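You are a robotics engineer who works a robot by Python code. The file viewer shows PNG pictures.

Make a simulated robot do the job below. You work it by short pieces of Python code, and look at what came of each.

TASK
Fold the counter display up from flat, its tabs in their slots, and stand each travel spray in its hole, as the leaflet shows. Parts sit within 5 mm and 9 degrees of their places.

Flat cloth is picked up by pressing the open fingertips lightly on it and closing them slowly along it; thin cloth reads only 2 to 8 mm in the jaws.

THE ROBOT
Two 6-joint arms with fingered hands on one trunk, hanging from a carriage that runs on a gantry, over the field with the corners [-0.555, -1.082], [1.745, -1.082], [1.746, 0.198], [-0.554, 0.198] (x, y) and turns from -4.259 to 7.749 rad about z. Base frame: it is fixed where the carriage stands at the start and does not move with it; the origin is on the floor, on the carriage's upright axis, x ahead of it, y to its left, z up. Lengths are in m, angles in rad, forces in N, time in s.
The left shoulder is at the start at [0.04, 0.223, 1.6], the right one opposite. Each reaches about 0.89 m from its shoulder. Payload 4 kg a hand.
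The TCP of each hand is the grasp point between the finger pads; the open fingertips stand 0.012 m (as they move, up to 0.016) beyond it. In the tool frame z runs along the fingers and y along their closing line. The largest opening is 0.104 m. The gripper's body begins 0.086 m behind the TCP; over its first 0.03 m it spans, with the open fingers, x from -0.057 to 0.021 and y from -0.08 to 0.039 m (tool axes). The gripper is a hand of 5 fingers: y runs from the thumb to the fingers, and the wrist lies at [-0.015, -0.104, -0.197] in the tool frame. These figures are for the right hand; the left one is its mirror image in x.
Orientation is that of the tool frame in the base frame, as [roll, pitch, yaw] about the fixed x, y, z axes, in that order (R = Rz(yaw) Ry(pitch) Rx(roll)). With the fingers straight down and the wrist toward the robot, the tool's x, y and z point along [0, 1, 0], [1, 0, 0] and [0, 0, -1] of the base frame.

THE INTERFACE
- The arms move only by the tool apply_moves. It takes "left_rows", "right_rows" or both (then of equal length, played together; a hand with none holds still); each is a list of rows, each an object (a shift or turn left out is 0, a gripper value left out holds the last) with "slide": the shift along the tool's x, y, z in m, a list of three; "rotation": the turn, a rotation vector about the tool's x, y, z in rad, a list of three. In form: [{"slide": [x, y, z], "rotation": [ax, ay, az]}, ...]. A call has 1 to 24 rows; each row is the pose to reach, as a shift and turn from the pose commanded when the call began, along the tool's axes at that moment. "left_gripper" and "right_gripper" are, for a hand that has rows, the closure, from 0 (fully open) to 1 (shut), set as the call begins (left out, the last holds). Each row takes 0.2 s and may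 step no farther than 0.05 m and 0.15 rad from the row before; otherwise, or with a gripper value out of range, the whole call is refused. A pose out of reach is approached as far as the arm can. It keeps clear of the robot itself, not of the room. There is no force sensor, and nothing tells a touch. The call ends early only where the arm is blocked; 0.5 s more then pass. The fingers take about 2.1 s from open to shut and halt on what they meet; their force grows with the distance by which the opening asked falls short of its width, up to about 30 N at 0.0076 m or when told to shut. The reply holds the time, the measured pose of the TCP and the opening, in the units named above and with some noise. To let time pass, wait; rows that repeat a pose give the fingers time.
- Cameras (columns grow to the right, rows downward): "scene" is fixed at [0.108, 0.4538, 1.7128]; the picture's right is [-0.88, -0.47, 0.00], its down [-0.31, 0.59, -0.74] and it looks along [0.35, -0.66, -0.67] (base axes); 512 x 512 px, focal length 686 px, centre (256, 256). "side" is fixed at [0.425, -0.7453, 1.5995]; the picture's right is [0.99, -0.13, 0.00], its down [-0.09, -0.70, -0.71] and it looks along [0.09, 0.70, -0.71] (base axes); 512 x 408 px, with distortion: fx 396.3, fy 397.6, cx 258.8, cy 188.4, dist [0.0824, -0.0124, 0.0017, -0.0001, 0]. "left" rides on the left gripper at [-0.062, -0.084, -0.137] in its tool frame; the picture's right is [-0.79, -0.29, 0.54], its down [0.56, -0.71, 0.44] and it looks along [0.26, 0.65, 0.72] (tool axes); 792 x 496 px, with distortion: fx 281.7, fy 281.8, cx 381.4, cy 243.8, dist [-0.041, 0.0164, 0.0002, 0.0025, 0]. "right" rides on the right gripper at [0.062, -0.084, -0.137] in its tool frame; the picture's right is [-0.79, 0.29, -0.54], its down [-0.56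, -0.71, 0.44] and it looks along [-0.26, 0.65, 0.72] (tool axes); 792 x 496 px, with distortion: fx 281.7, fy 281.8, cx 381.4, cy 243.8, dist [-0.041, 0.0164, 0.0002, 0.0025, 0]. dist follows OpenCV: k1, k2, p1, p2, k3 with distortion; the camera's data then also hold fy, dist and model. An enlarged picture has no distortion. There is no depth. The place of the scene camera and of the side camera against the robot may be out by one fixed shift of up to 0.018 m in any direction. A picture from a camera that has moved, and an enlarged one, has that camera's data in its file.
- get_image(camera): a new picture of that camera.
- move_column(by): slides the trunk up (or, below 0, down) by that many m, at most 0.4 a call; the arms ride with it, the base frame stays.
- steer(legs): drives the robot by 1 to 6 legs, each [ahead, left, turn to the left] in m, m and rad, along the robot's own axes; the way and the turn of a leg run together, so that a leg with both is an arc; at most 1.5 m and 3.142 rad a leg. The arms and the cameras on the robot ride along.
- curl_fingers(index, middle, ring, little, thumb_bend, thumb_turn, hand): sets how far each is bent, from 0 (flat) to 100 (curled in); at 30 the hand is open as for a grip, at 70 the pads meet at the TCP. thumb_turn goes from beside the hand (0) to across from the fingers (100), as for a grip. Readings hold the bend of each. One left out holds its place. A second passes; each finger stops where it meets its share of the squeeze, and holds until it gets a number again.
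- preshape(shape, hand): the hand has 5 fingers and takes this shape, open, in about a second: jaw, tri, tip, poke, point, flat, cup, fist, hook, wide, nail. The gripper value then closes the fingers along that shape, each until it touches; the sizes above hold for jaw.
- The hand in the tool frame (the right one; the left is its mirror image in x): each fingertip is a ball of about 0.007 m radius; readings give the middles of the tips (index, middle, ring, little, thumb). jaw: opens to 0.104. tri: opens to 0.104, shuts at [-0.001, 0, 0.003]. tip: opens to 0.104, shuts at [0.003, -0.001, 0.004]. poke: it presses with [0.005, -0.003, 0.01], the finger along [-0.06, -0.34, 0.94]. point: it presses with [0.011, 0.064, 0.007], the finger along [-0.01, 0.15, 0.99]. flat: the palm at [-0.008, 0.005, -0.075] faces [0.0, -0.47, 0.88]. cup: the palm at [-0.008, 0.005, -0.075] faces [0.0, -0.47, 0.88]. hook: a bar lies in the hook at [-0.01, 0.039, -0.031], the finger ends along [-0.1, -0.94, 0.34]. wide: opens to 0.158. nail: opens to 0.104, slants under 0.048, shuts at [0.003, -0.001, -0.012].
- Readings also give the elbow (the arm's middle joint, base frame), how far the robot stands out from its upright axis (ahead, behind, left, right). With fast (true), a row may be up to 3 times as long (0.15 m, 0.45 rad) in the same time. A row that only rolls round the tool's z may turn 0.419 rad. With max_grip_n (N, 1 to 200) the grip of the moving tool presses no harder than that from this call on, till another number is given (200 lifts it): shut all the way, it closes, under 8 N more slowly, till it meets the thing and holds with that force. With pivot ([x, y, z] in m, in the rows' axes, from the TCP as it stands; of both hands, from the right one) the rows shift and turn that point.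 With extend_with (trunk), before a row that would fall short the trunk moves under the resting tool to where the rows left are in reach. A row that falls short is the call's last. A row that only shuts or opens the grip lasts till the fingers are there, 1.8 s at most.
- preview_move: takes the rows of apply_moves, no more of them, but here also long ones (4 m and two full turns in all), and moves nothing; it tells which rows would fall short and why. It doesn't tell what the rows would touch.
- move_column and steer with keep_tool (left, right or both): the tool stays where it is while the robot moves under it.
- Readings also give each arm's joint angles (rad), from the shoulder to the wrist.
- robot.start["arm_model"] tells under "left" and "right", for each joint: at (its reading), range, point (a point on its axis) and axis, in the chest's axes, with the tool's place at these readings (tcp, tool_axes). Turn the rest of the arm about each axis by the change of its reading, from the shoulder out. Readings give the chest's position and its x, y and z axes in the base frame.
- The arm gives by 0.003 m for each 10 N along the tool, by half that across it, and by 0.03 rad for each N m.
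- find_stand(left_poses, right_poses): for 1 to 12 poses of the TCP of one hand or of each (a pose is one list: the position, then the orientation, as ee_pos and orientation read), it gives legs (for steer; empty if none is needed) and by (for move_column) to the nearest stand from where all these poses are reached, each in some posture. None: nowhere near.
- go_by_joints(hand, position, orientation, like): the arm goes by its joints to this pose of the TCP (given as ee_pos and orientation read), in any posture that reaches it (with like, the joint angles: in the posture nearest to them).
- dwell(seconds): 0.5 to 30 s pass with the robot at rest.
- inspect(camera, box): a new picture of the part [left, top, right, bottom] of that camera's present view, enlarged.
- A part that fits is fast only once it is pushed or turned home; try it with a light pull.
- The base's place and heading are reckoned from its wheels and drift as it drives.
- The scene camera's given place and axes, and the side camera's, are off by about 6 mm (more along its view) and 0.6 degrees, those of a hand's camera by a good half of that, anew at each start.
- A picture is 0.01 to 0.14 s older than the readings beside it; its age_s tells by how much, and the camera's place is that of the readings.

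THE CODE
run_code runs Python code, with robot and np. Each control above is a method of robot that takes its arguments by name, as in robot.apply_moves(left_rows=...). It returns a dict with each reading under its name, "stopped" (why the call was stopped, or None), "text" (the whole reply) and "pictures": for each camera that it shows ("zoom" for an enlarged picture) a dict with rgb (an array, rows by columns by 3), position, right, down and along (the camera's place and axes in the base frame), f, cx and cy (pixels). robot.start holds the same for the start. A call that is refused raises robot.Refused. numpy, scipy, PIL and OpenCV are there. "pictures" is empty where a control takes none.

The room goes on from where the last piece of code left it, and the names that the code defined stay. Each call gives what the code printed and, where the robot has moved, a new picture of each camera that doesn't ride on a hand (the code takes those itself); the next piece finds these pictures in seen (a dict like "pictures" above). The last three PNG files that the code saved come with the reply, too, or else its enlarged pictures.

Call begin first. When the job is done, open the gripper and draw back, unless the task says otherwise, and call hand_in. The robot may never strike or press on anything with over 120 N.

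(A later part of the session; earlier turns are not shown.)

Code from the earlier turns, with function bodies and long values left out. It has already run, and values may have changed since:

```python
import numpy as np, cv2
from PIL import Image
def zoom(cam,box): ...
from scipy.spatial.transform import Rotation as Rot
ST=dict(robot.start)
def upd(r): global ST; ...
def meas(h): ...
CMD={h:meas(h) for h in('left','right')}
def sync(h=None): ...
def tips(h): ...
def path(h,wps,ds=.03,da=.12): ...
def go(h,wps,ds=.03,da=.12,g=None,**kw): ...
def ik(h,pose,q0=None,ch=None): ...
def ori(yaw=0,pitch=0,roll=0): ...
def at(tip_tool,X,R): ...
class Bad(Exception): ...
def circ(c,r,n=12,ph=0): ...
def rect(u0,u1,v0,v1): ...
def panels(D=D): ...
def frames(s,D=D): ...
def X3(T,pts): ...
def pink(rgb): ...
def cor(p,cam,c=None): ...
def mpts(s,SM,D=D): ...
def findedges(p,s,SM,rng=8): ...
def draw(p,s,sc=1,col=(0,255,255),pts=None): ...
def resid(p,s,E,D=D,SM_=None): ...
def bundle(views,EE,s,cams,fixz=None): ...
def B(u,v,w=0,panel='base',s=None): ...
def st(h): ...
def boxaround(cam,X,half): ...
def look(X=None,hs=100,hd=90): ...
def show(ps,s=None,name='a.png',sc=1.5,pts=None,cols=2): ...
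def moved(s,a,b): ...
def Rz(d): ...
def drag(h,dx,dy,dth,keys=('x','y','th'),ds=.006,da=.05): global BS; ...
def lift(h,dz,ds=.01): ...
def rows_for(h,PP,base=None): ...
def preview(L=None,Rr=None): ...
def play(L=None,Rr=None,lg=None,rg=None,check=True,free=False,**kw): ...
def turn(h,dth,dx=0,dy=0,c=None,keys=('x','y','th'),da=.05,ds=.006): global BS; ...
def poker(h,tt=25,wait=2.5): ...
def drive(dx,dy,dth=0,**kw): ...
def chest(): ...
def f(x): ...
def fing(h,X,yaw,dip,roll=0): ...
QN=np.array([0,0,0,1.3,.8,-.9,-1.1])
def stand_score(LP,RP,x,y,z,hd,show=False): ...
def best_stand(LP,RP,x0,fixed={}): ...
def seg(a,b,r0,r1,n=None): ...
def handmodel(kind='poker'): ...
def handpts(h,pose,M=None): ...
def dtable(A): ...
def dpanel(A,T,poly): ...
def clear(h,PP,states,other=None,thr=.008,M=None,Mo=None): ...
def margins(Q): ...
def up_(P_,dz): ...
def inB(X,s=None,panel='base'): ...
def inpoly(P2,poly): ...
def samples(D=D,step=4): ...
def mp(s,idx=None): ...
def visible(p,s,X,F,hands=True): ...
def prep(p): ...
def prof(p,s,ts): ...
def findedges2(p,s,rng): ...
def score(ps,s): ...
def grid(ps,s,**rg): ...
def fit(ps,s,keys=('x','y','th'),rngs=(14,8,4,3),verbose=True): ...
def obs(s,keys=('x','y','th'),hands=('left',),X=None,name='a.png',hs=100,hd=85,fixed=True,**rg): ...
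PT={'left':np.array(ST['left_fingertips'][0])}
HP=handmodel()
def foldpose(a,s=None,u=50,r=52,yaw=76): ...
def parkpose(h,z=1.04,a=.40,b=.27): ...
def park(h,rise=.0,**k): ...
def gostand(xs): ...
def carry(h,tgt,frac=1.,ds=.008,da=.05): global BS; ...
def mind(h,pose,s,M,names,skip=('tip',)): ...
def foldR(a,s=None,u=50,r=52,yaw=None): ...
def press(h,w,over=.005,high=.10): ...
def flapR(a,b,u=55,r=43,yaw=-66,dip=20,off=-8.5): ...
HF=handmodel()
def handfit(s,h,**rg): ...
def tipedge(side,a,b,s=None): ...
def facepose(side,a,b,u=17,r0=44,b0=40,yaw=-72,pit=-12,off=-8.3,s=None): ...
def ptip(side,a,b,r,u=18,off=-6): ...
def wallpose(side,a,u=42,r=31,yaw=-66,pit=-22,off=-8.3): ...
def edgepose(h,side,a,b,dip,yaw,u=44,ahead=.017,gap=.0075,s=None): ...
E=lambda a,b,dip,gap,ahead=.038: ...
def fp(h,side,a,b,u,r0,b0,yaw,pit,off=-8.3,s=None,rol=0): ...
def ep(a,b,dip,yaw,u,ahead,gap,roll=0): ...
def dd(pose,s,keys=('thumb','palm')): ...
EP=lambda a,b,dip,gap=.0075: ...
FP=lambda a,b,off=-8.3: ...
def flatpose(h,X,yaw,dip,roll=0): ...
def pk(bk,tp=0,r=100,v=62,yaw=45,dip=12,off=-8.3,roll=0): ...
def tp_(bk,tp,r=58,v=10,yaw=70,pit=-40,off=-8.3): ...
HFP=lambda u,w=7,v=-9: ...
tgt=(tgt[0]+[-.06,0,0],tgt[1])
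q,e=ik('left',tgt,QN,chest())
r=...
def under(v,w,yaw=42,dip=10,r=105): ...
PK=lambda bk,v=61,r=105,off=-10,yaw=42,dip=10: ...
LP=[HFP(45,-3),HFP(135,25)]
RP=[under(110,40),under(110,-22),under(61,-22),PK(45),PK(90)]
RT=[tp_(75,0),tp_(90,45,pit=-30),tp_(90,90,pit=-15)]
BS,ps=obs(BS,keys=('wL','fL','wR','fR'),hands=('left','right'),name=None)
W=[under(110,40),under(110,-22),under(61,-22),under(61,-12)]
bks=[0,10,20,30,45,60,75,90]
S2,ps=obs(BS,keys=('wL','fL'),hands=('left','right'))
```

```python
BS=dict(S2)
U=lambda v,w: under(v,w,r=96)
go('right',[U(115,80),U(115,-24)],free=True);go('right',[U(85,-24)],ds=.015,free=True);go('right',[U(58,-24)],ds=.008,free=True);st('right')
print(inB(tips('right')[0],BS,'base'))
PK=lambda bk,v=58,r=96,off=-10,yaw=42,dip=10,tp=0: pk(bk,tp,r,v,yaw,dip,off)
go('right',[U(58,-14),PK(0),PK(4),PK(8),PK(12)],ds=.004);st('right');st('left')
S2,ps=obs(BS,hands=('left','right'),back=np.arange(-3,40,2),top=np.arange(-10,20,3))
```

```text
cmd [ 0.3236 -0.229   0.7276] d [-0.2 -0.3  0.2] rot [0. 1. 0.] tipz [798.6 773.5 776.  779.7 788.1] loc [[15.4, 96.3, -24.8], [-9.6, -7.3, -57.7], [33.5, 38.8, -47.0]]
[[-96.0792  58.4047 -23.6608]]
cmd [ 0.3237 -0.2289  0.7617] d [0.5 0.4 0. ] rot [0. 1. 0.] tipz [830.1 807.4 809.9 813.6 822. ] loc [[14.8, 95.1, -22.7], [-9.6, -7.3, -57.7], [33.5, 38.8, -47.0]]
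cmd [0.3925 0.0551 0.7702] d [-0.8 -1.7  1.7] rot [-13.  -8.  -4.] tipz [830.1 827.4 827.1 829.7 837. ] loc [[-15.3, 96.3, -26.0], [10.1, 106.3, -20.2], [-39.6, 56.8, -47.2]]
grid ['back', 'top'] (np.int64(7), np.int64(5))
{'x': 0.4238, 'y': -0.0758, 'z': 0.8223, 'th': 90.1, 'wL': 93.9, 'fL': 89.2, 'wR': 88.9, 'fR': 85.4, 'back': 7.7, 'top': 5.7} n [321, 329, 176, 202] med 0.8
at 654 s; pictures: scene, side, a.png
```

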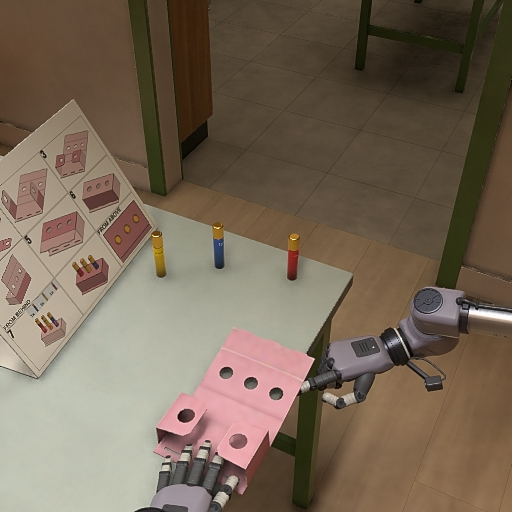

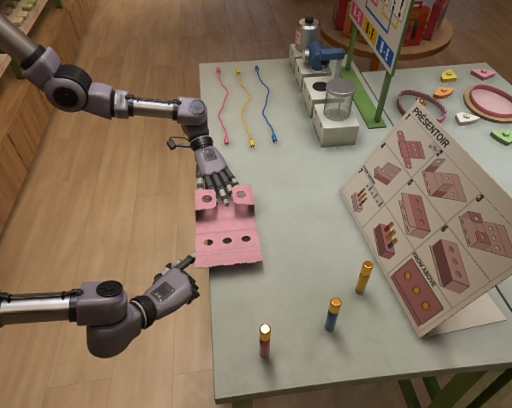

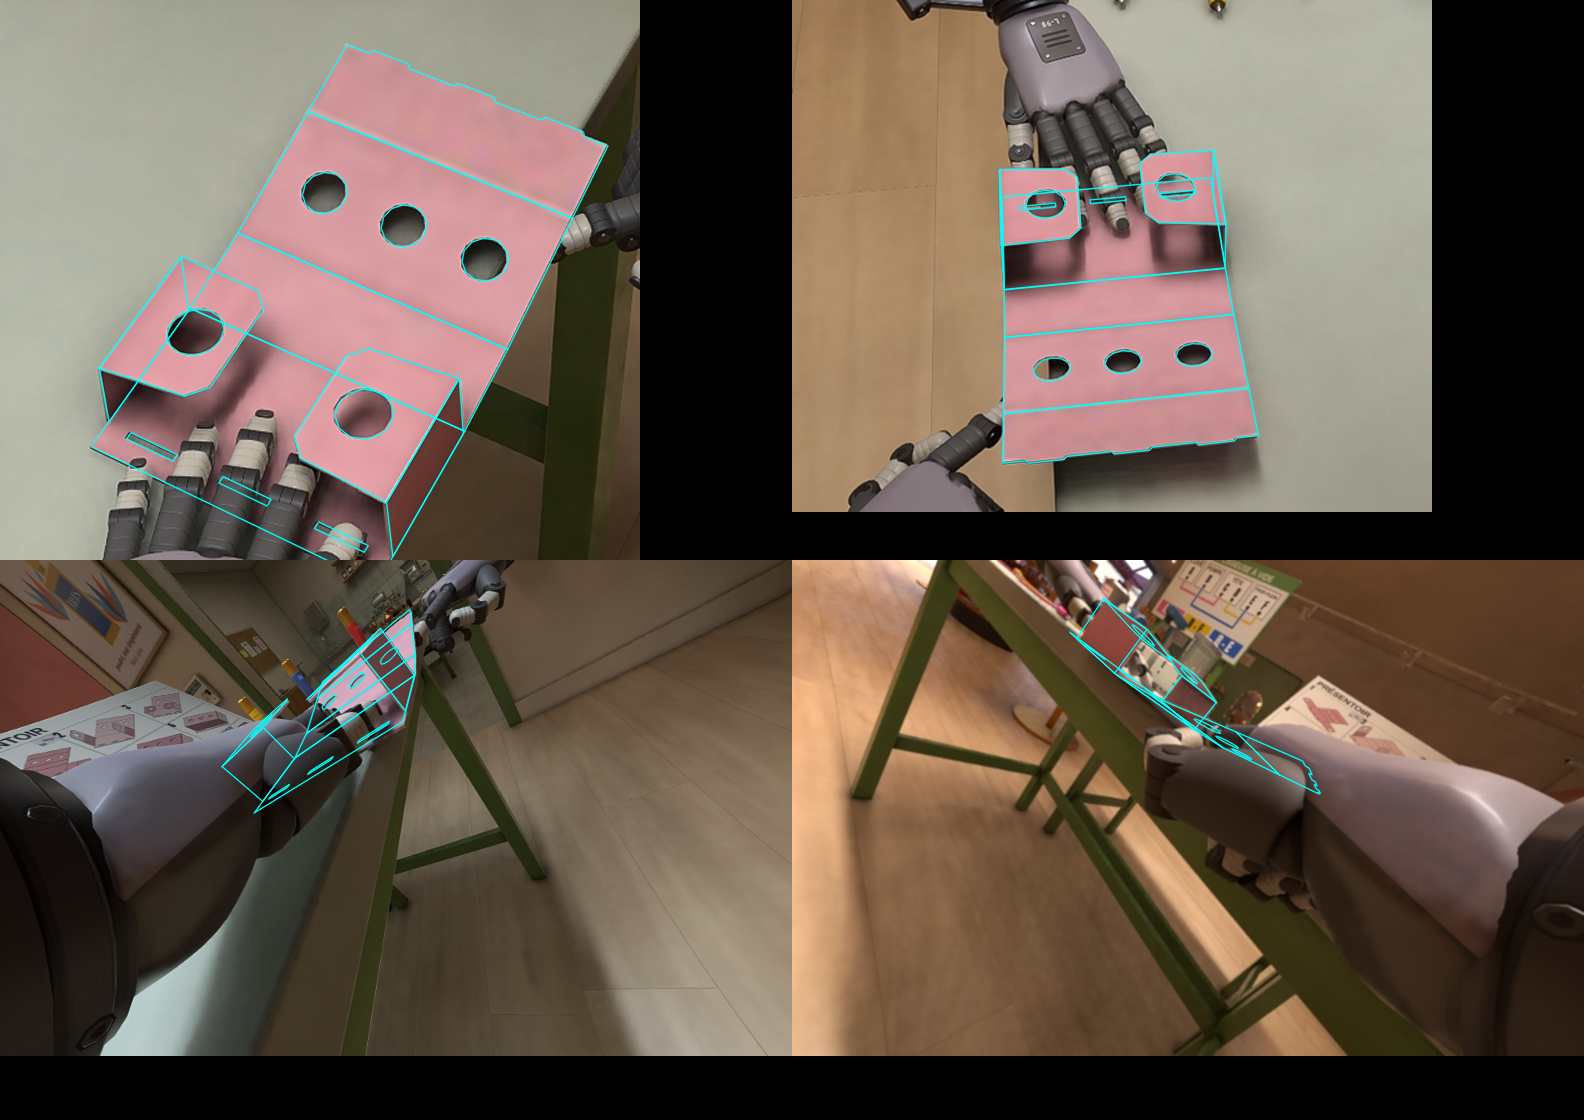

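```python
go('right',[PK(b,r=96+min(5,(b-12)/4)) for b in (16,20,25,30,35,40)],ds=.005);st('right');st('left')
S2,ps=obs(S2,hands=('left','right'),back=np.arange(10,60,2),top=np.arange(-10,40,3))
print(inB(tips('right')[0],S2,'top'))
```

```text
cmd [ 0.3237 -0.2167  0.8088] d [-0.2  1.5  0.3] rot [1. 2. 0.] tipz [880.5 854.8 857.3 861.  869.4] loc [[15.3, 96.9, -25.2], [-9.6, -7.3, -57.7], [33.5, 38.8, -47.0]]
cmd [0.3925 0.0551 0.7702] d [-0.7 -1.4  2. ] rot [-15.  -8.  -4.] tipz [830.6 827.9 827.6 830.2 837.4] loc [[-15.3, 96.3, -26.0], [10.1, 106.3, -20.2], [-39.6, 56.8, -47.2]]
grid ['back', 'top'] (np.int64(34), np.int64(11))
{'x': 0.424, 'y': -0.075, 'z': 0.8223, 'th': 90.1, 'wL': 93.9, 'fL': 89.2, 'wR': 88.9, 'fR': 85.4, 'back': 37.2, 'top': 6.6} n [312, 309, 209, 201] med 0.59
[[-99.772   58.5442  -9.2623]]
at 657 s; pictures: scene, side, a.png
```

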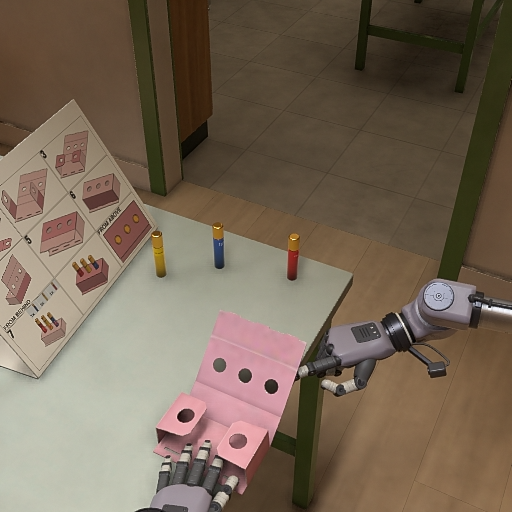

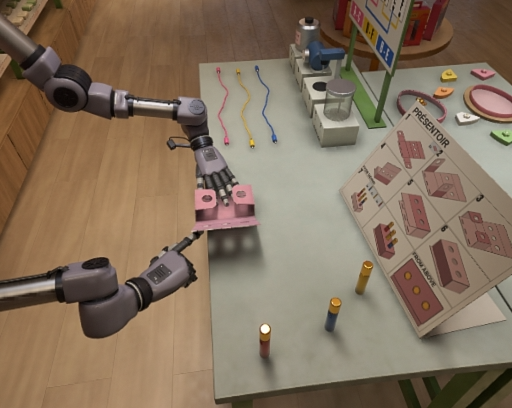

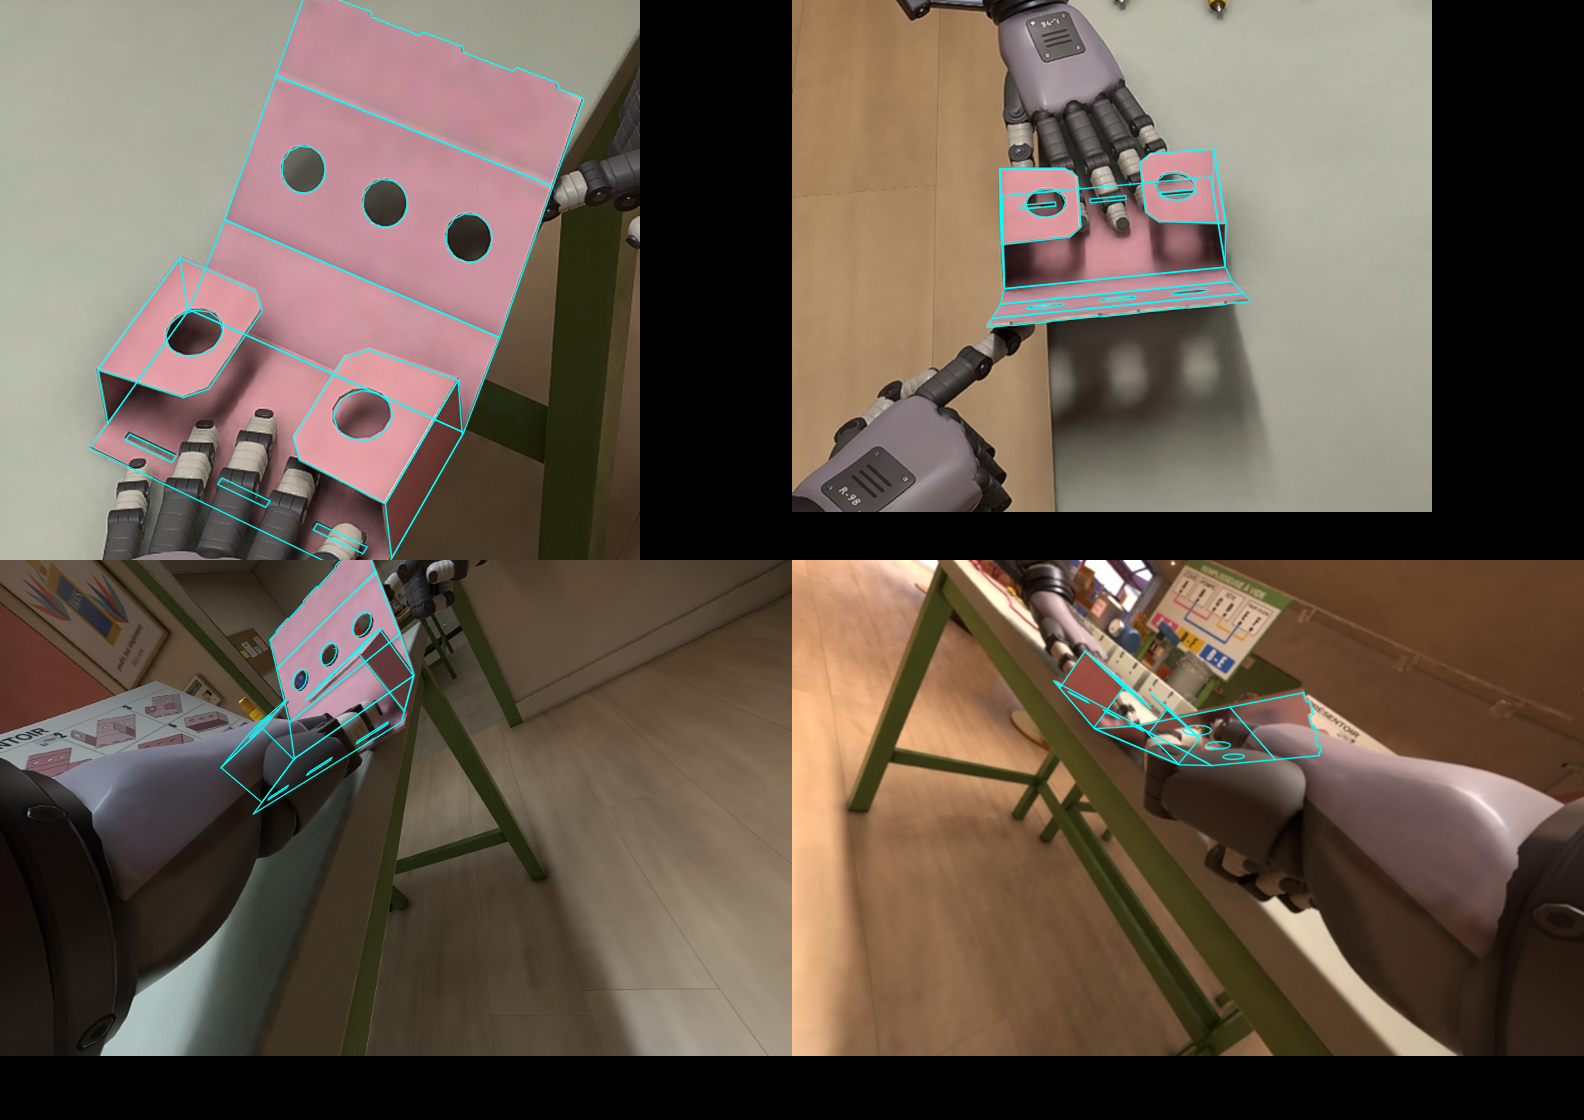

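```python
BS=dict(S2)
PK=lambda bk,tp=7,v=58,r=101,off=-9,yaw=42,dip=10: pk(bk,tp,r,v,yaw,dip,off)
PP=[PK(b) for b in (42,48,54,60,66,72,78,84)]
go('right',PP,ds=.006);st('right');st('left')
S2,ps=obs(S2,hands=('left','right'),X=B(10,0,70),back=np.arange(60,100,2),top=np.arange(-10,40,3))
print(inB(tips('right')[0],S2,'top'))
```

```text
cmd [ 0.3242 -0.1457  0.8524] d [-1.2  0.7  0.3] rot [ 6. -2. -1.] tipz [923.8 898.2 900.6 904.3 913.1] loc [[15.2, 95.6, -25.0], [-9.6, -7.3, -57.7], [33.5, 38.8, -47.0]]
cmd [0.3925 0.0551 0.7702] d [-0.8 -1.4  1.7] rot [-13.  -8.  -4.] tipz [830.1 825.7 827.1 829.7 837. ] loc [[-15.3, 96.3, -26.0], [10.1, 106.7, -18.2], [-39.6, 56.8, -47.2]]
grid ['back', 'top'] (np.int64(80), np.int64(14))
{'x': 0.4234, 'y': -0.0754, 'z': 0.8223, 'th': 89.6, 'wL': 93.9, 'fL': 89.2, 'wR': 88.9, 'fR': 85.4, 'back': 83.2, 'top': 9.8} n [360, 163, 209, 189] med 0.78
[[-101.3502   59.2129  -10.381 ]]
at 660 s; pictures: scene, side, a.png
```

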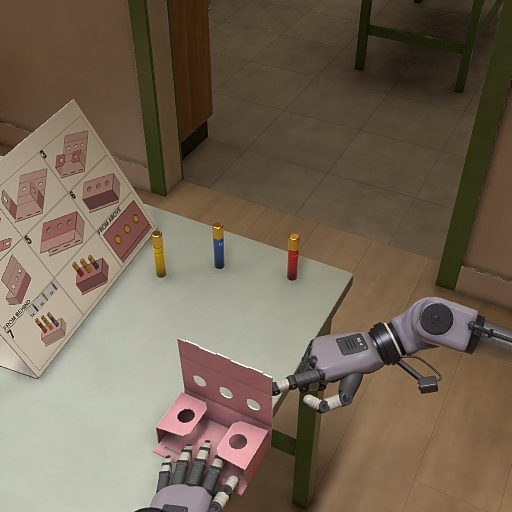

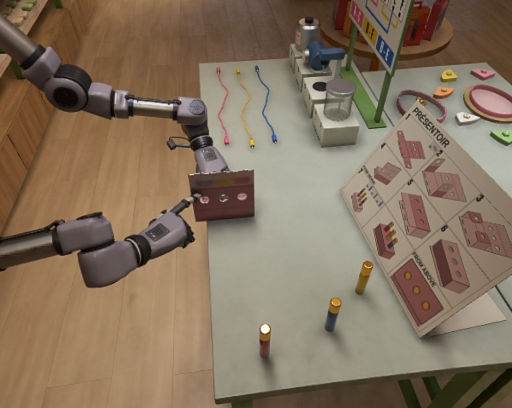

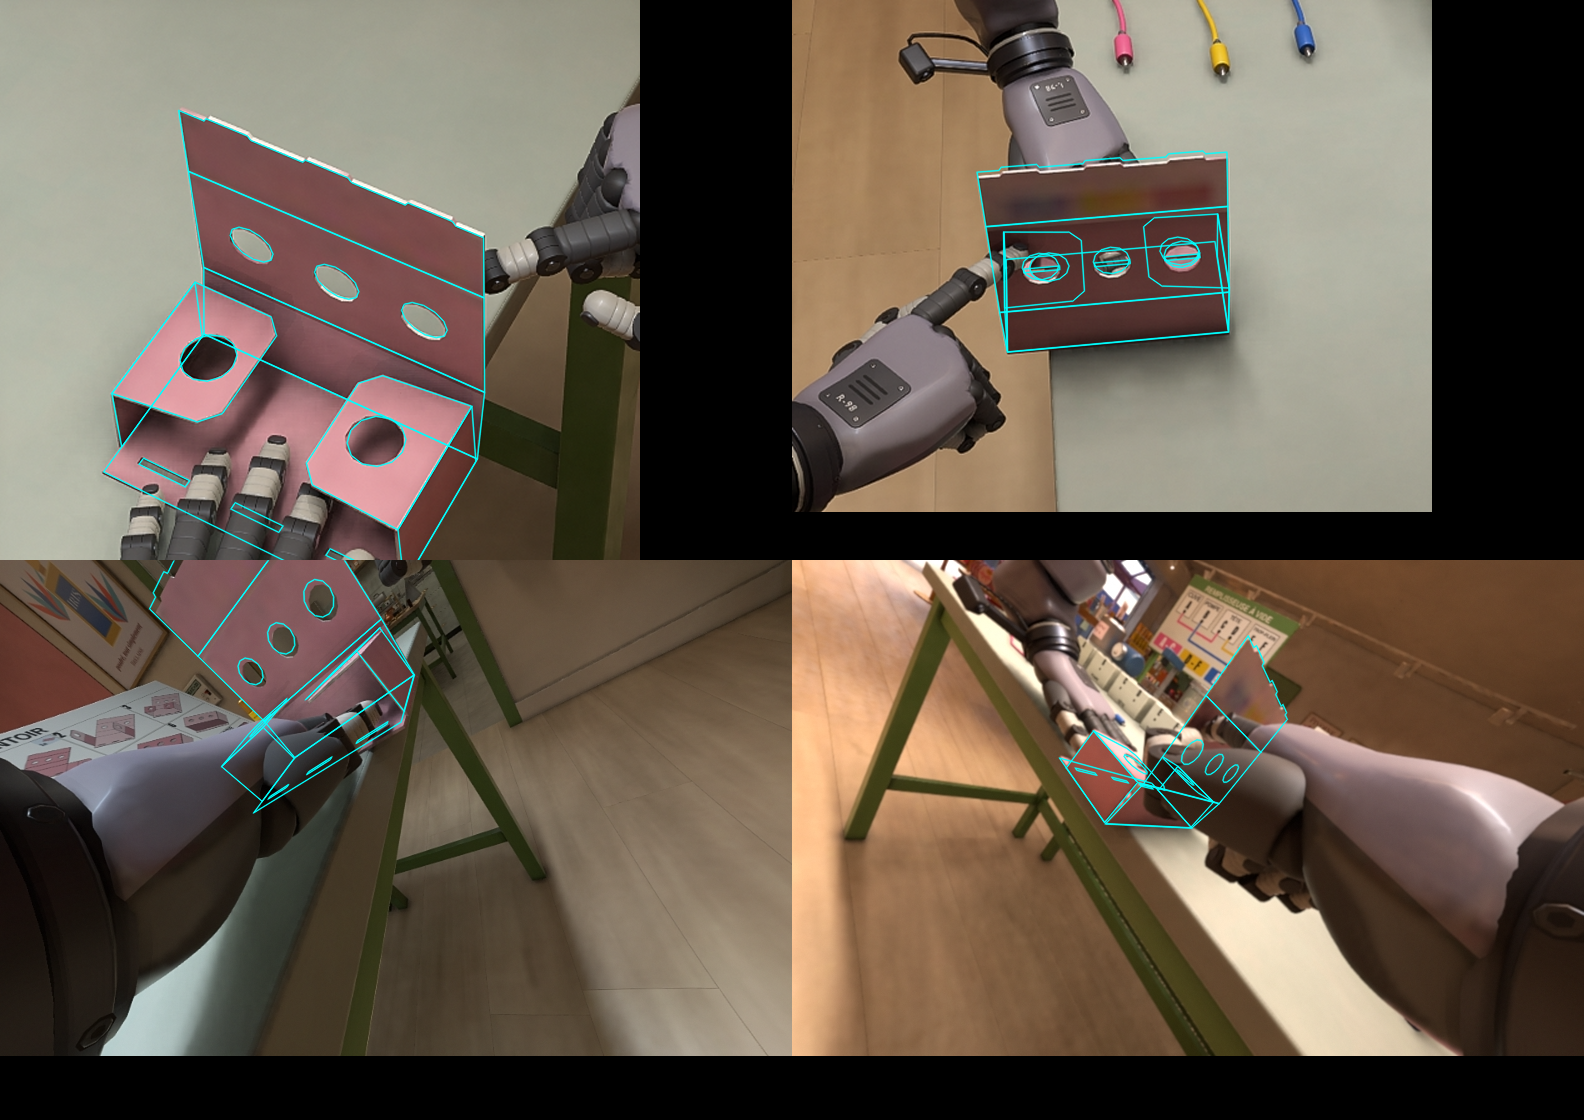

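```python
go('right',[PK(87),PK(90,8),PK(91,10)],ds=.003);upd(robot.dwell(seconds=15));st('right');st('left')
S2,ps=obs(S2,keys=('front',),hands=('left','right'),X=B(10,0,70),back=np.arange(80,100,1.5),top=np.arange(-4,30,2))
print(inB(tips('right')[0],S2,'top'))
z=zoom('scene',boxaround('scene',B(20,0,40),65));Image.fromarray(z['rgb']).resize((1024,1024),Image.LANCZOS).save('b.png')
```

```text
cmd [ 0.3242 -0.1304  0.8532] d [0.3 1.6 0.4] rot [ 3. -2. -2.] tipz [927.3 899.2 901.6 905.3 913.9] loc [[15.8, 98.1, -26.7], [-9.6, -7.3, -57.7], [33.5, 38.8, -47.0]]
cmd [0.3925 0.0551 0.7702] d [-0.8 -2.1  1.8] rot [-13.  -8.  -4.] tipz [827.9 827.5 827.2 829.8 837.1] loc [[-14.3, 95.4, -23.9], [10.0, 106.0, -20.3], [-39.6, 56.8, -47.2]]
grid ['back', 'top'] (np.float64(87.5), np.int64(14))
{'x': 0.4213, 'y': -0.0754, 'z': 0.8223, 'th': 87.8, 'wL': 93.9, 'fL': 89.2, 'wR': 88.9, 'fR': 85.4, 'back': 82.0, 'top': 25.9, 'front': -14.8} n [347, 204, 233, 174] med 1.01
[[-105.5087   55.3335   -9.0149]]
at 677 s; pictures: scene, side, a.png, b.png
```

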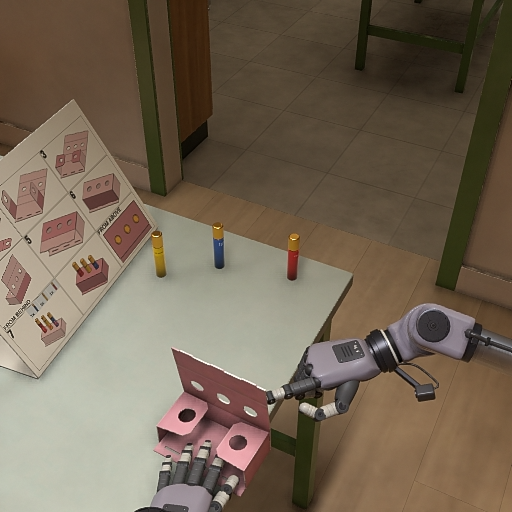

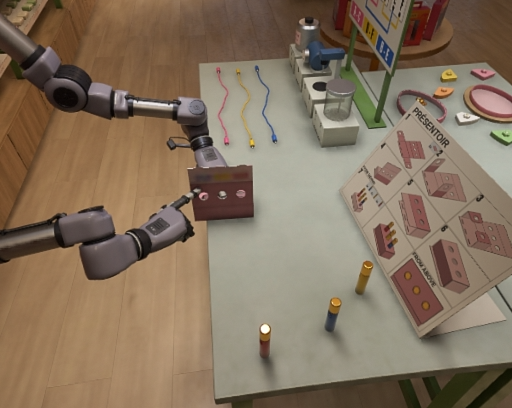

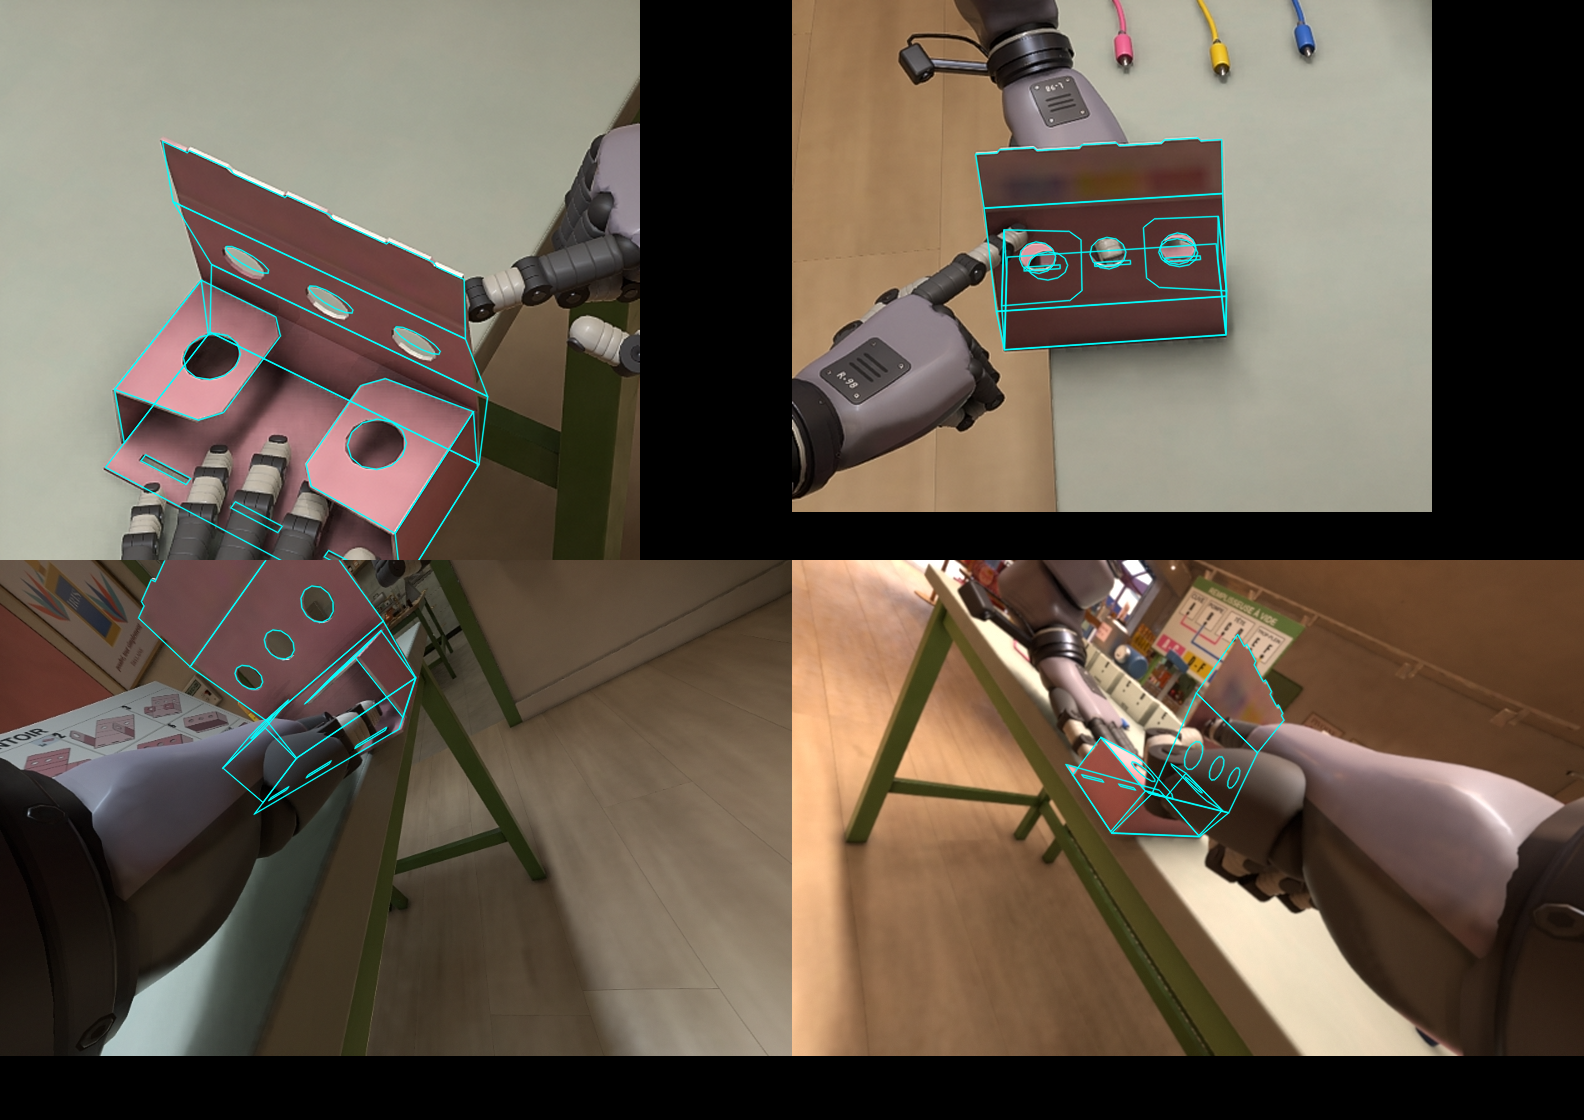

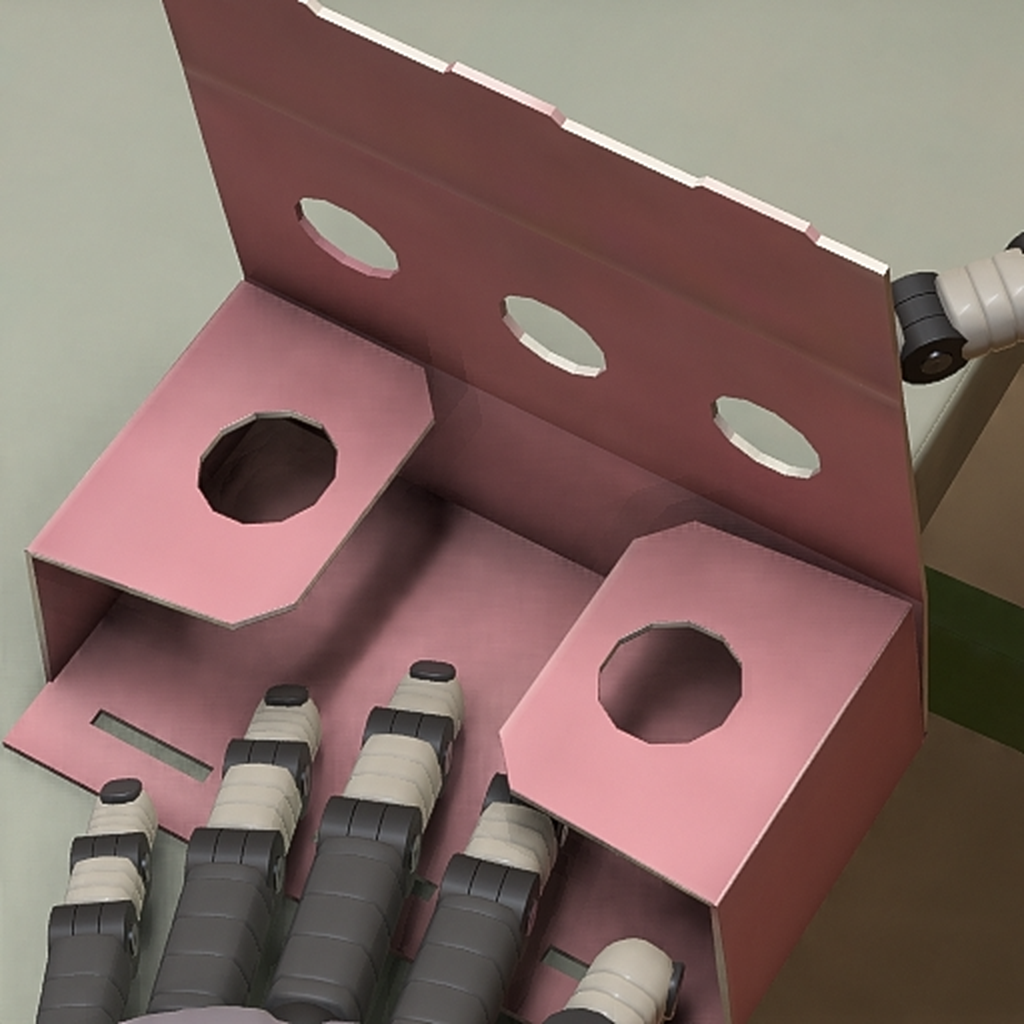

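```python
BS=fit(ps,dict(S2,back=90,top=11,front=0),('x','y','th','back','top'),(4,3))
go('right',[PK(85,8),PK(75,3),PK(62,0,off=-14)],ds=.008)
c=CMD['right'];go('right',[(c[0]+[-.04,-.04,0],c[1]),(c[0]+[-.07,-.07,.07],c[1])],free=True)
upd(robot.preshape(shape='point',hand='right'));upd(robot.dwell(seconds=2));st('right')
S2,ps=obs(dict(BS,back=70,top=2),hands=('left','right'),X=B(10,0,70),back=np.arange(50,92,2),top=np.arange(-4,16,2))
BS=dict(S2)
def TP(bk,tp,r=60,v=12,yaw=72,pit=-35,off=-8.8):
    s=dict(BS,back=bk,top=tp);return at(PT['right'],B(-46.5-r,v,off,'top',s),ori(yaw,pit))
for bk,tp,pit in [(BS['back'],BS['top'],-45),(BS['back'],BS['top'],-35),(80,5,-35),(90,10,-30),(90,30,-25),(90,50,-20),(90,70,-15),(90,90,-12)]:
    print(round(bk),round(tp),pit,end=' ');clear('right',[TP(bk,tp,pit=pit)],[dict(BS,back=bk,top=tp)],M=HP,other=meas('left'),Mo=HF,thr=.012)
for tp in (65,70,75,80): print(tp,end=' ');clear('left',[meas('left')],[dict(BS,back=90,top=tp)],M=HF,thr=.02)
```

```text
{'x': 0.4213, 'y': -0.0755, 'z': 0.8223, 'th': 87.7, 'wL': 93.9, 'fL': 89.2, 'wR': 88.9, 'fR': 85.4, 'back': 92.3, 'top': 7.0} n [367, 183, 222, 170] med 0.99
cmd [ 0.249  -0.2603  0.9035] d [-0.2  1.3 -1.4] rot [ 3. -1. -1.] tipz [934.2 947.7 950.1 953.8 940.5] loc [[11.1, 62.1, 0.1], [-9.6, -7.3, -57.7], [18.0, 31.3, -25.9]]
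grid ['back', 'top'] (np.int64(68), np.int64(2))
{'x': 0.4219, 'y': -0.0749, 'z': 0.8223, 'th': 88.3, 'wL': 93.9, 'fL': 89.2, 'wR': 88.9, 'fR': 85.4, 'back': 70.3, 'top': -1.5} n [352, 231, 223, 245] med 0.98
70 -1 -45 right clear: {'tip/top': (0.2, 0), 'tip/front': (9.5, 0), 'index/top': (11.0, 0), 'index/front': (11.6, 0)}
70 -1 -35 right clear: {'tip/top': (0.3, 0), 'tip/front': (8.4, 0), 'index/top': (9.0, 0), 'index/front': (9.3, 0)}
80 5 -35 right clear: {'tip/top': (0.2, 0), 'tip/front': (10.0, 0)}
90 10 -30 right clear: {'tip/top': (0.1, 0), 'tip/front': (10.0, 0)}
90 30 -25 right clear: {'tip/top': (0.0, 0), 'tip/front': (9.9, 0)}
90 50 -20 right clear: {'tip/top': (-0.1, 0), 'tip/front': (9.8, 0)}
90 70 -15 right clear: {'tip/top': (-0.1, 0), 'tip/front': (9.7, 0)}
90 90 -12 right clear: {'tip/fL': (9.0, 0), 'tip/top': (-0.2, 0), 'tip/front': (9.5, 0), 'thumb/back': (9.2, 0), 'thumb/top': (7.5, 0)}
65 left clear: {'curled/table': (-0.4, 0), 'curled/base': (-1.7, 0), 'curled/fL': (18.0, 0), 'tip/table': (2.3, 0), 'tip/base': (1.0, 0), 'index/table': (7.0, 0), 'index/base': (5.7, 0), 'index/fL': (10.7, 0), 'thumb/table': (12.2, 0), 'thumb/base': (1.9, 0), 'thumb/wL': (8.9, 0)}
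70 left clear: {'curled/table': (-0.4, 0), 'curled/base': (-1.7, 0), 'curled/fL': (18.0, 0), 'tip/table': (2.3, 0), 'tip/base': (1.0, 0), 'index/table': (7.0, 0), 'index/base': (5.7, 0), 'index/fL': (10.7, 0), 'thumb/table': (12.2, 0), 'thumb/base': (1.9, 0), 'thumb/wL': (8.9, 0)}
75 left clear: {'curled/table': (-0.4, 0), 'curled/base': (-1.7, 0), 'curled/fL': (18.0, 0), 'tip/table': (2.3, 0), 'tip/base': (1.0, 0), 'index/table': (7.0, 0), 'index/base': (5.7, 0), 'index/fL': (10.7, 0), 'thumb/table': (12.2, 0), 'thumb/base': (1.9, 0), 'thumb/wL': (8.9, 0)}
80 left clear: {'palm/front': (16.1, 0), 'curled/table': (-0.4, 0), 'curled/base': (-1.7, 0), 'curled/fL': (18.0, 0), 'tip/table': (2.3, 0), 'tip/base': (1.0, 0), 'index/table': (7.0, 0), 'index/base': (5.7, 0), 'index/fL': (10.7, 0), 'index/front': (19.9, 0), 'thumb/table': (12.2, 0), 'thumb/base': (1.9, 0), 'thumb/wL': (8.9, 0)}
at 685 s; pictures: scene, side, a.png
```

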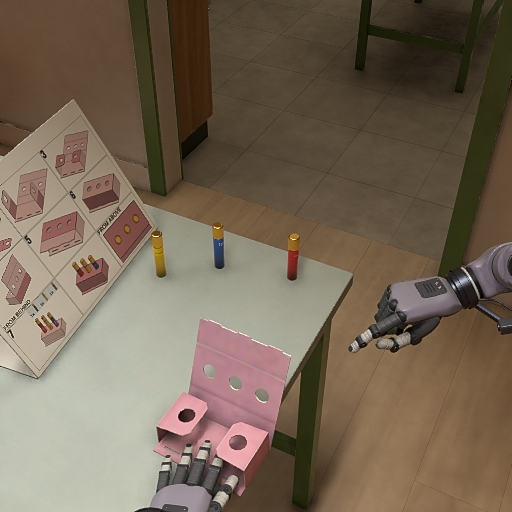

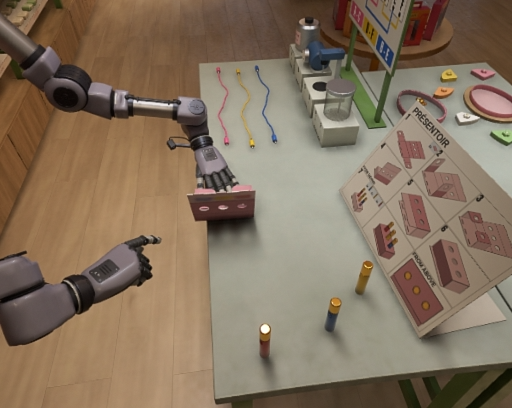

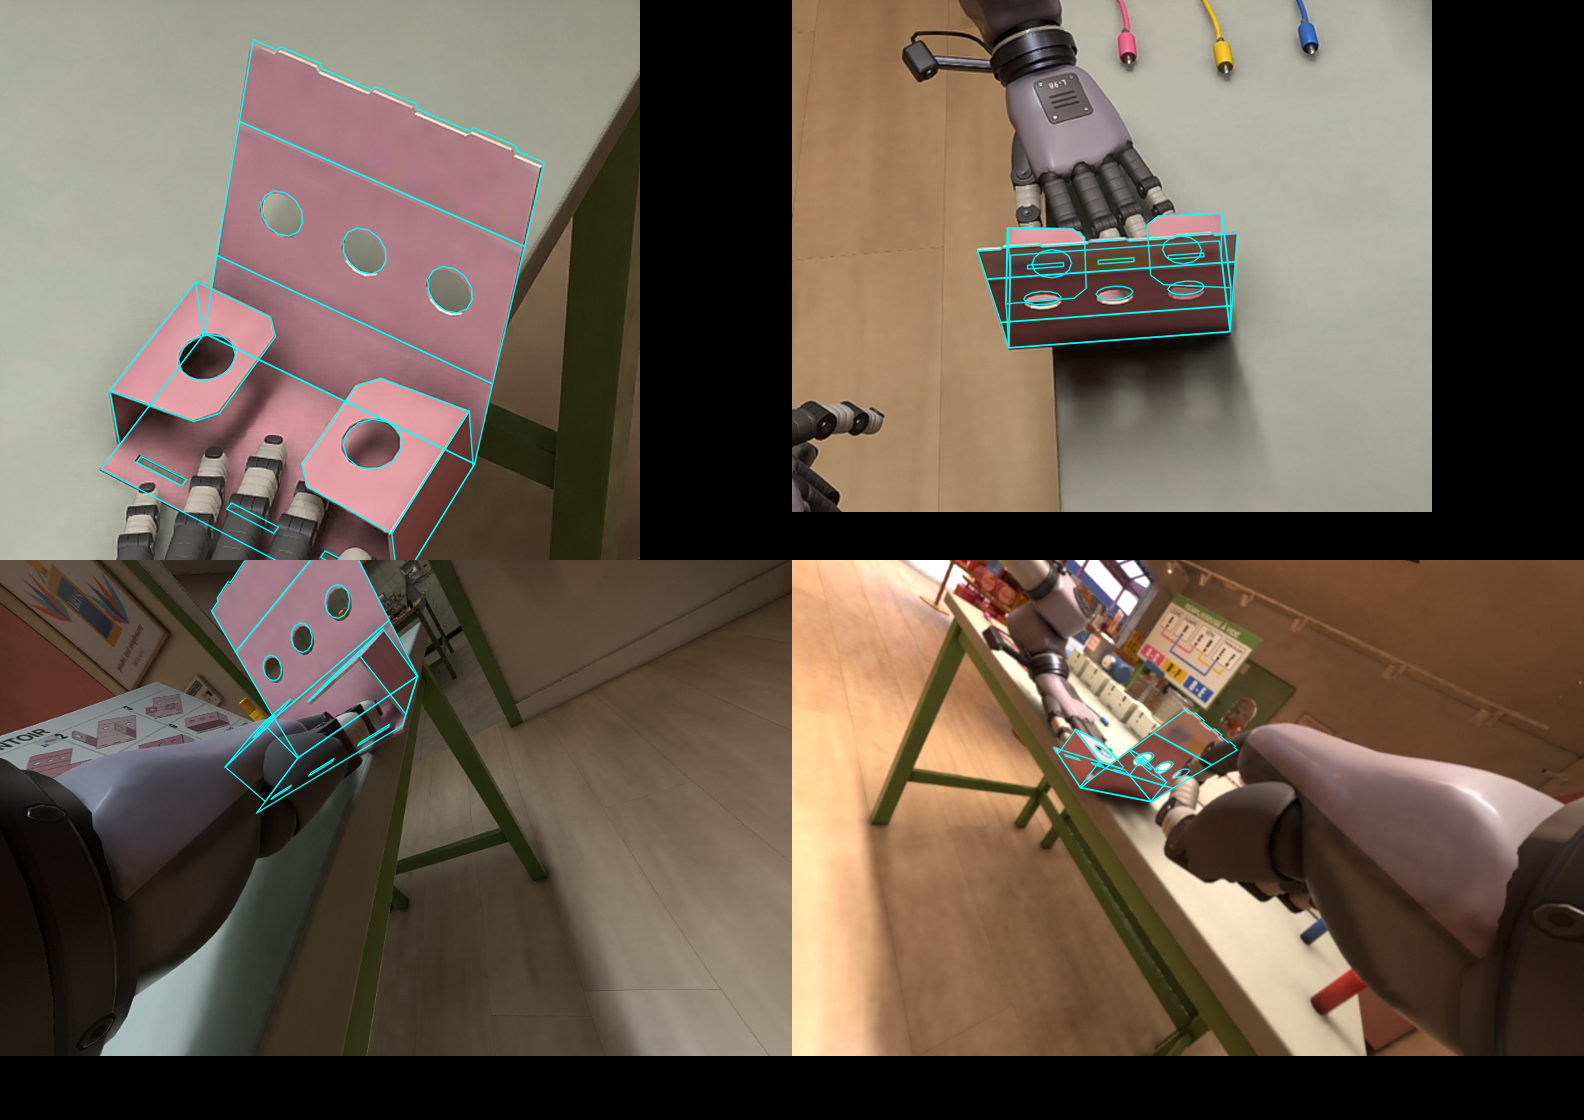

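```python
def pitf(bk,tp): return np.interp(bk+tp,[70,100,140,180],[-38,-30,-20,-10])
def TQ(bk,tp,off=-8.8,v=-19,r0=65):
    pit=pitf(bk,tp);d=np.radians((bk+tp-70)-(pit+38));return TP(bk,tp,r=r0-7*d,v=v,pit=pit,off=off)
b0,t0=BS['back'],BS['top']
W=[TQ(b0,t0,-70),TQ(b0,t0,-25)];seq=[(b0,t0),(76,1),(82,3),(88,6),(90,12),(90,20),(90,28),(90,35)]
PP=[TQ(*q) for q in seq]
clear('right',path('right',W,.02,.1),BS,M=HP,thr=.03)
print(preview(None,path('right',W+PP+[TQ(90,60),TQ(90,88)],.05,.15)[:24])[:200])
go('right',W,free=True);go('right',[TQ(b0,t0,-13)],ds=.006,free=True)
go('right',PP,ds=.004);st('right');st('left')
S2,ps=obs(dict(BS,back=90,top=35),hands=('left','right'),X=B(20,0,70),back=np.arange(80,96,2),top=np.arange(10,50,2))
print(inB(tips('right')[0],S2,'top'))
```

```text
right clear: {'wrist/red': (16.2, 9), 'tip/top': (16.5, 12), 'tip/front': (18.6, 12), 'index/top': (25.9, 12), 'index/front': (25.9, 12)}
every row is in reach
right fingertips at the last pose, as now bent (base frame): [[0.443, -0.02, 0.88], [0.438, -0.102, 0.923], [0.452, -0.11, 0.928], [0.467, -0.117, 0.933], [0.425, -0.053, 0.901]]
cmd [ 0.4344 -0.1063  0.8972] d [-0.1 -0.3  0.2] rot [ 0. -3. -3.] tipz [922.3 947.3 950.3 954.6 933.7] loc [[11.1, 62.1, 0.1], [-9.6, -7.3, -57.7], [18.0, 31.3, -25.9]]
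cmd [0.3925 0.0551 0.7702] d [-1.  -0.8  1.4] rot [-10.  -8.  -1.] tipz [827.3 826.4 828.5 829.3 836.6] loc [[-14.3, 95.4, -23.9], [9.4, 106.1, -19.8], [-39.6, 56.8, -47.2]]
grid ['back', 'top'] (np.int64(94), np.int64(28))
{'x': 0.4216, 'y': -0.0746, 'z': 0.8223, 'th': 88.1, 'wL': 93.9, 'fL': 89.2, 'wR': 88.9, 'fR': 85.4, 'back': 90.8, 'top': 32.3} n [322, 79, 234, 181] med 1.2
[[-105.2787  -18.9747   -7.9338]]
at 694 s; pictures: scene, side, a.png
```

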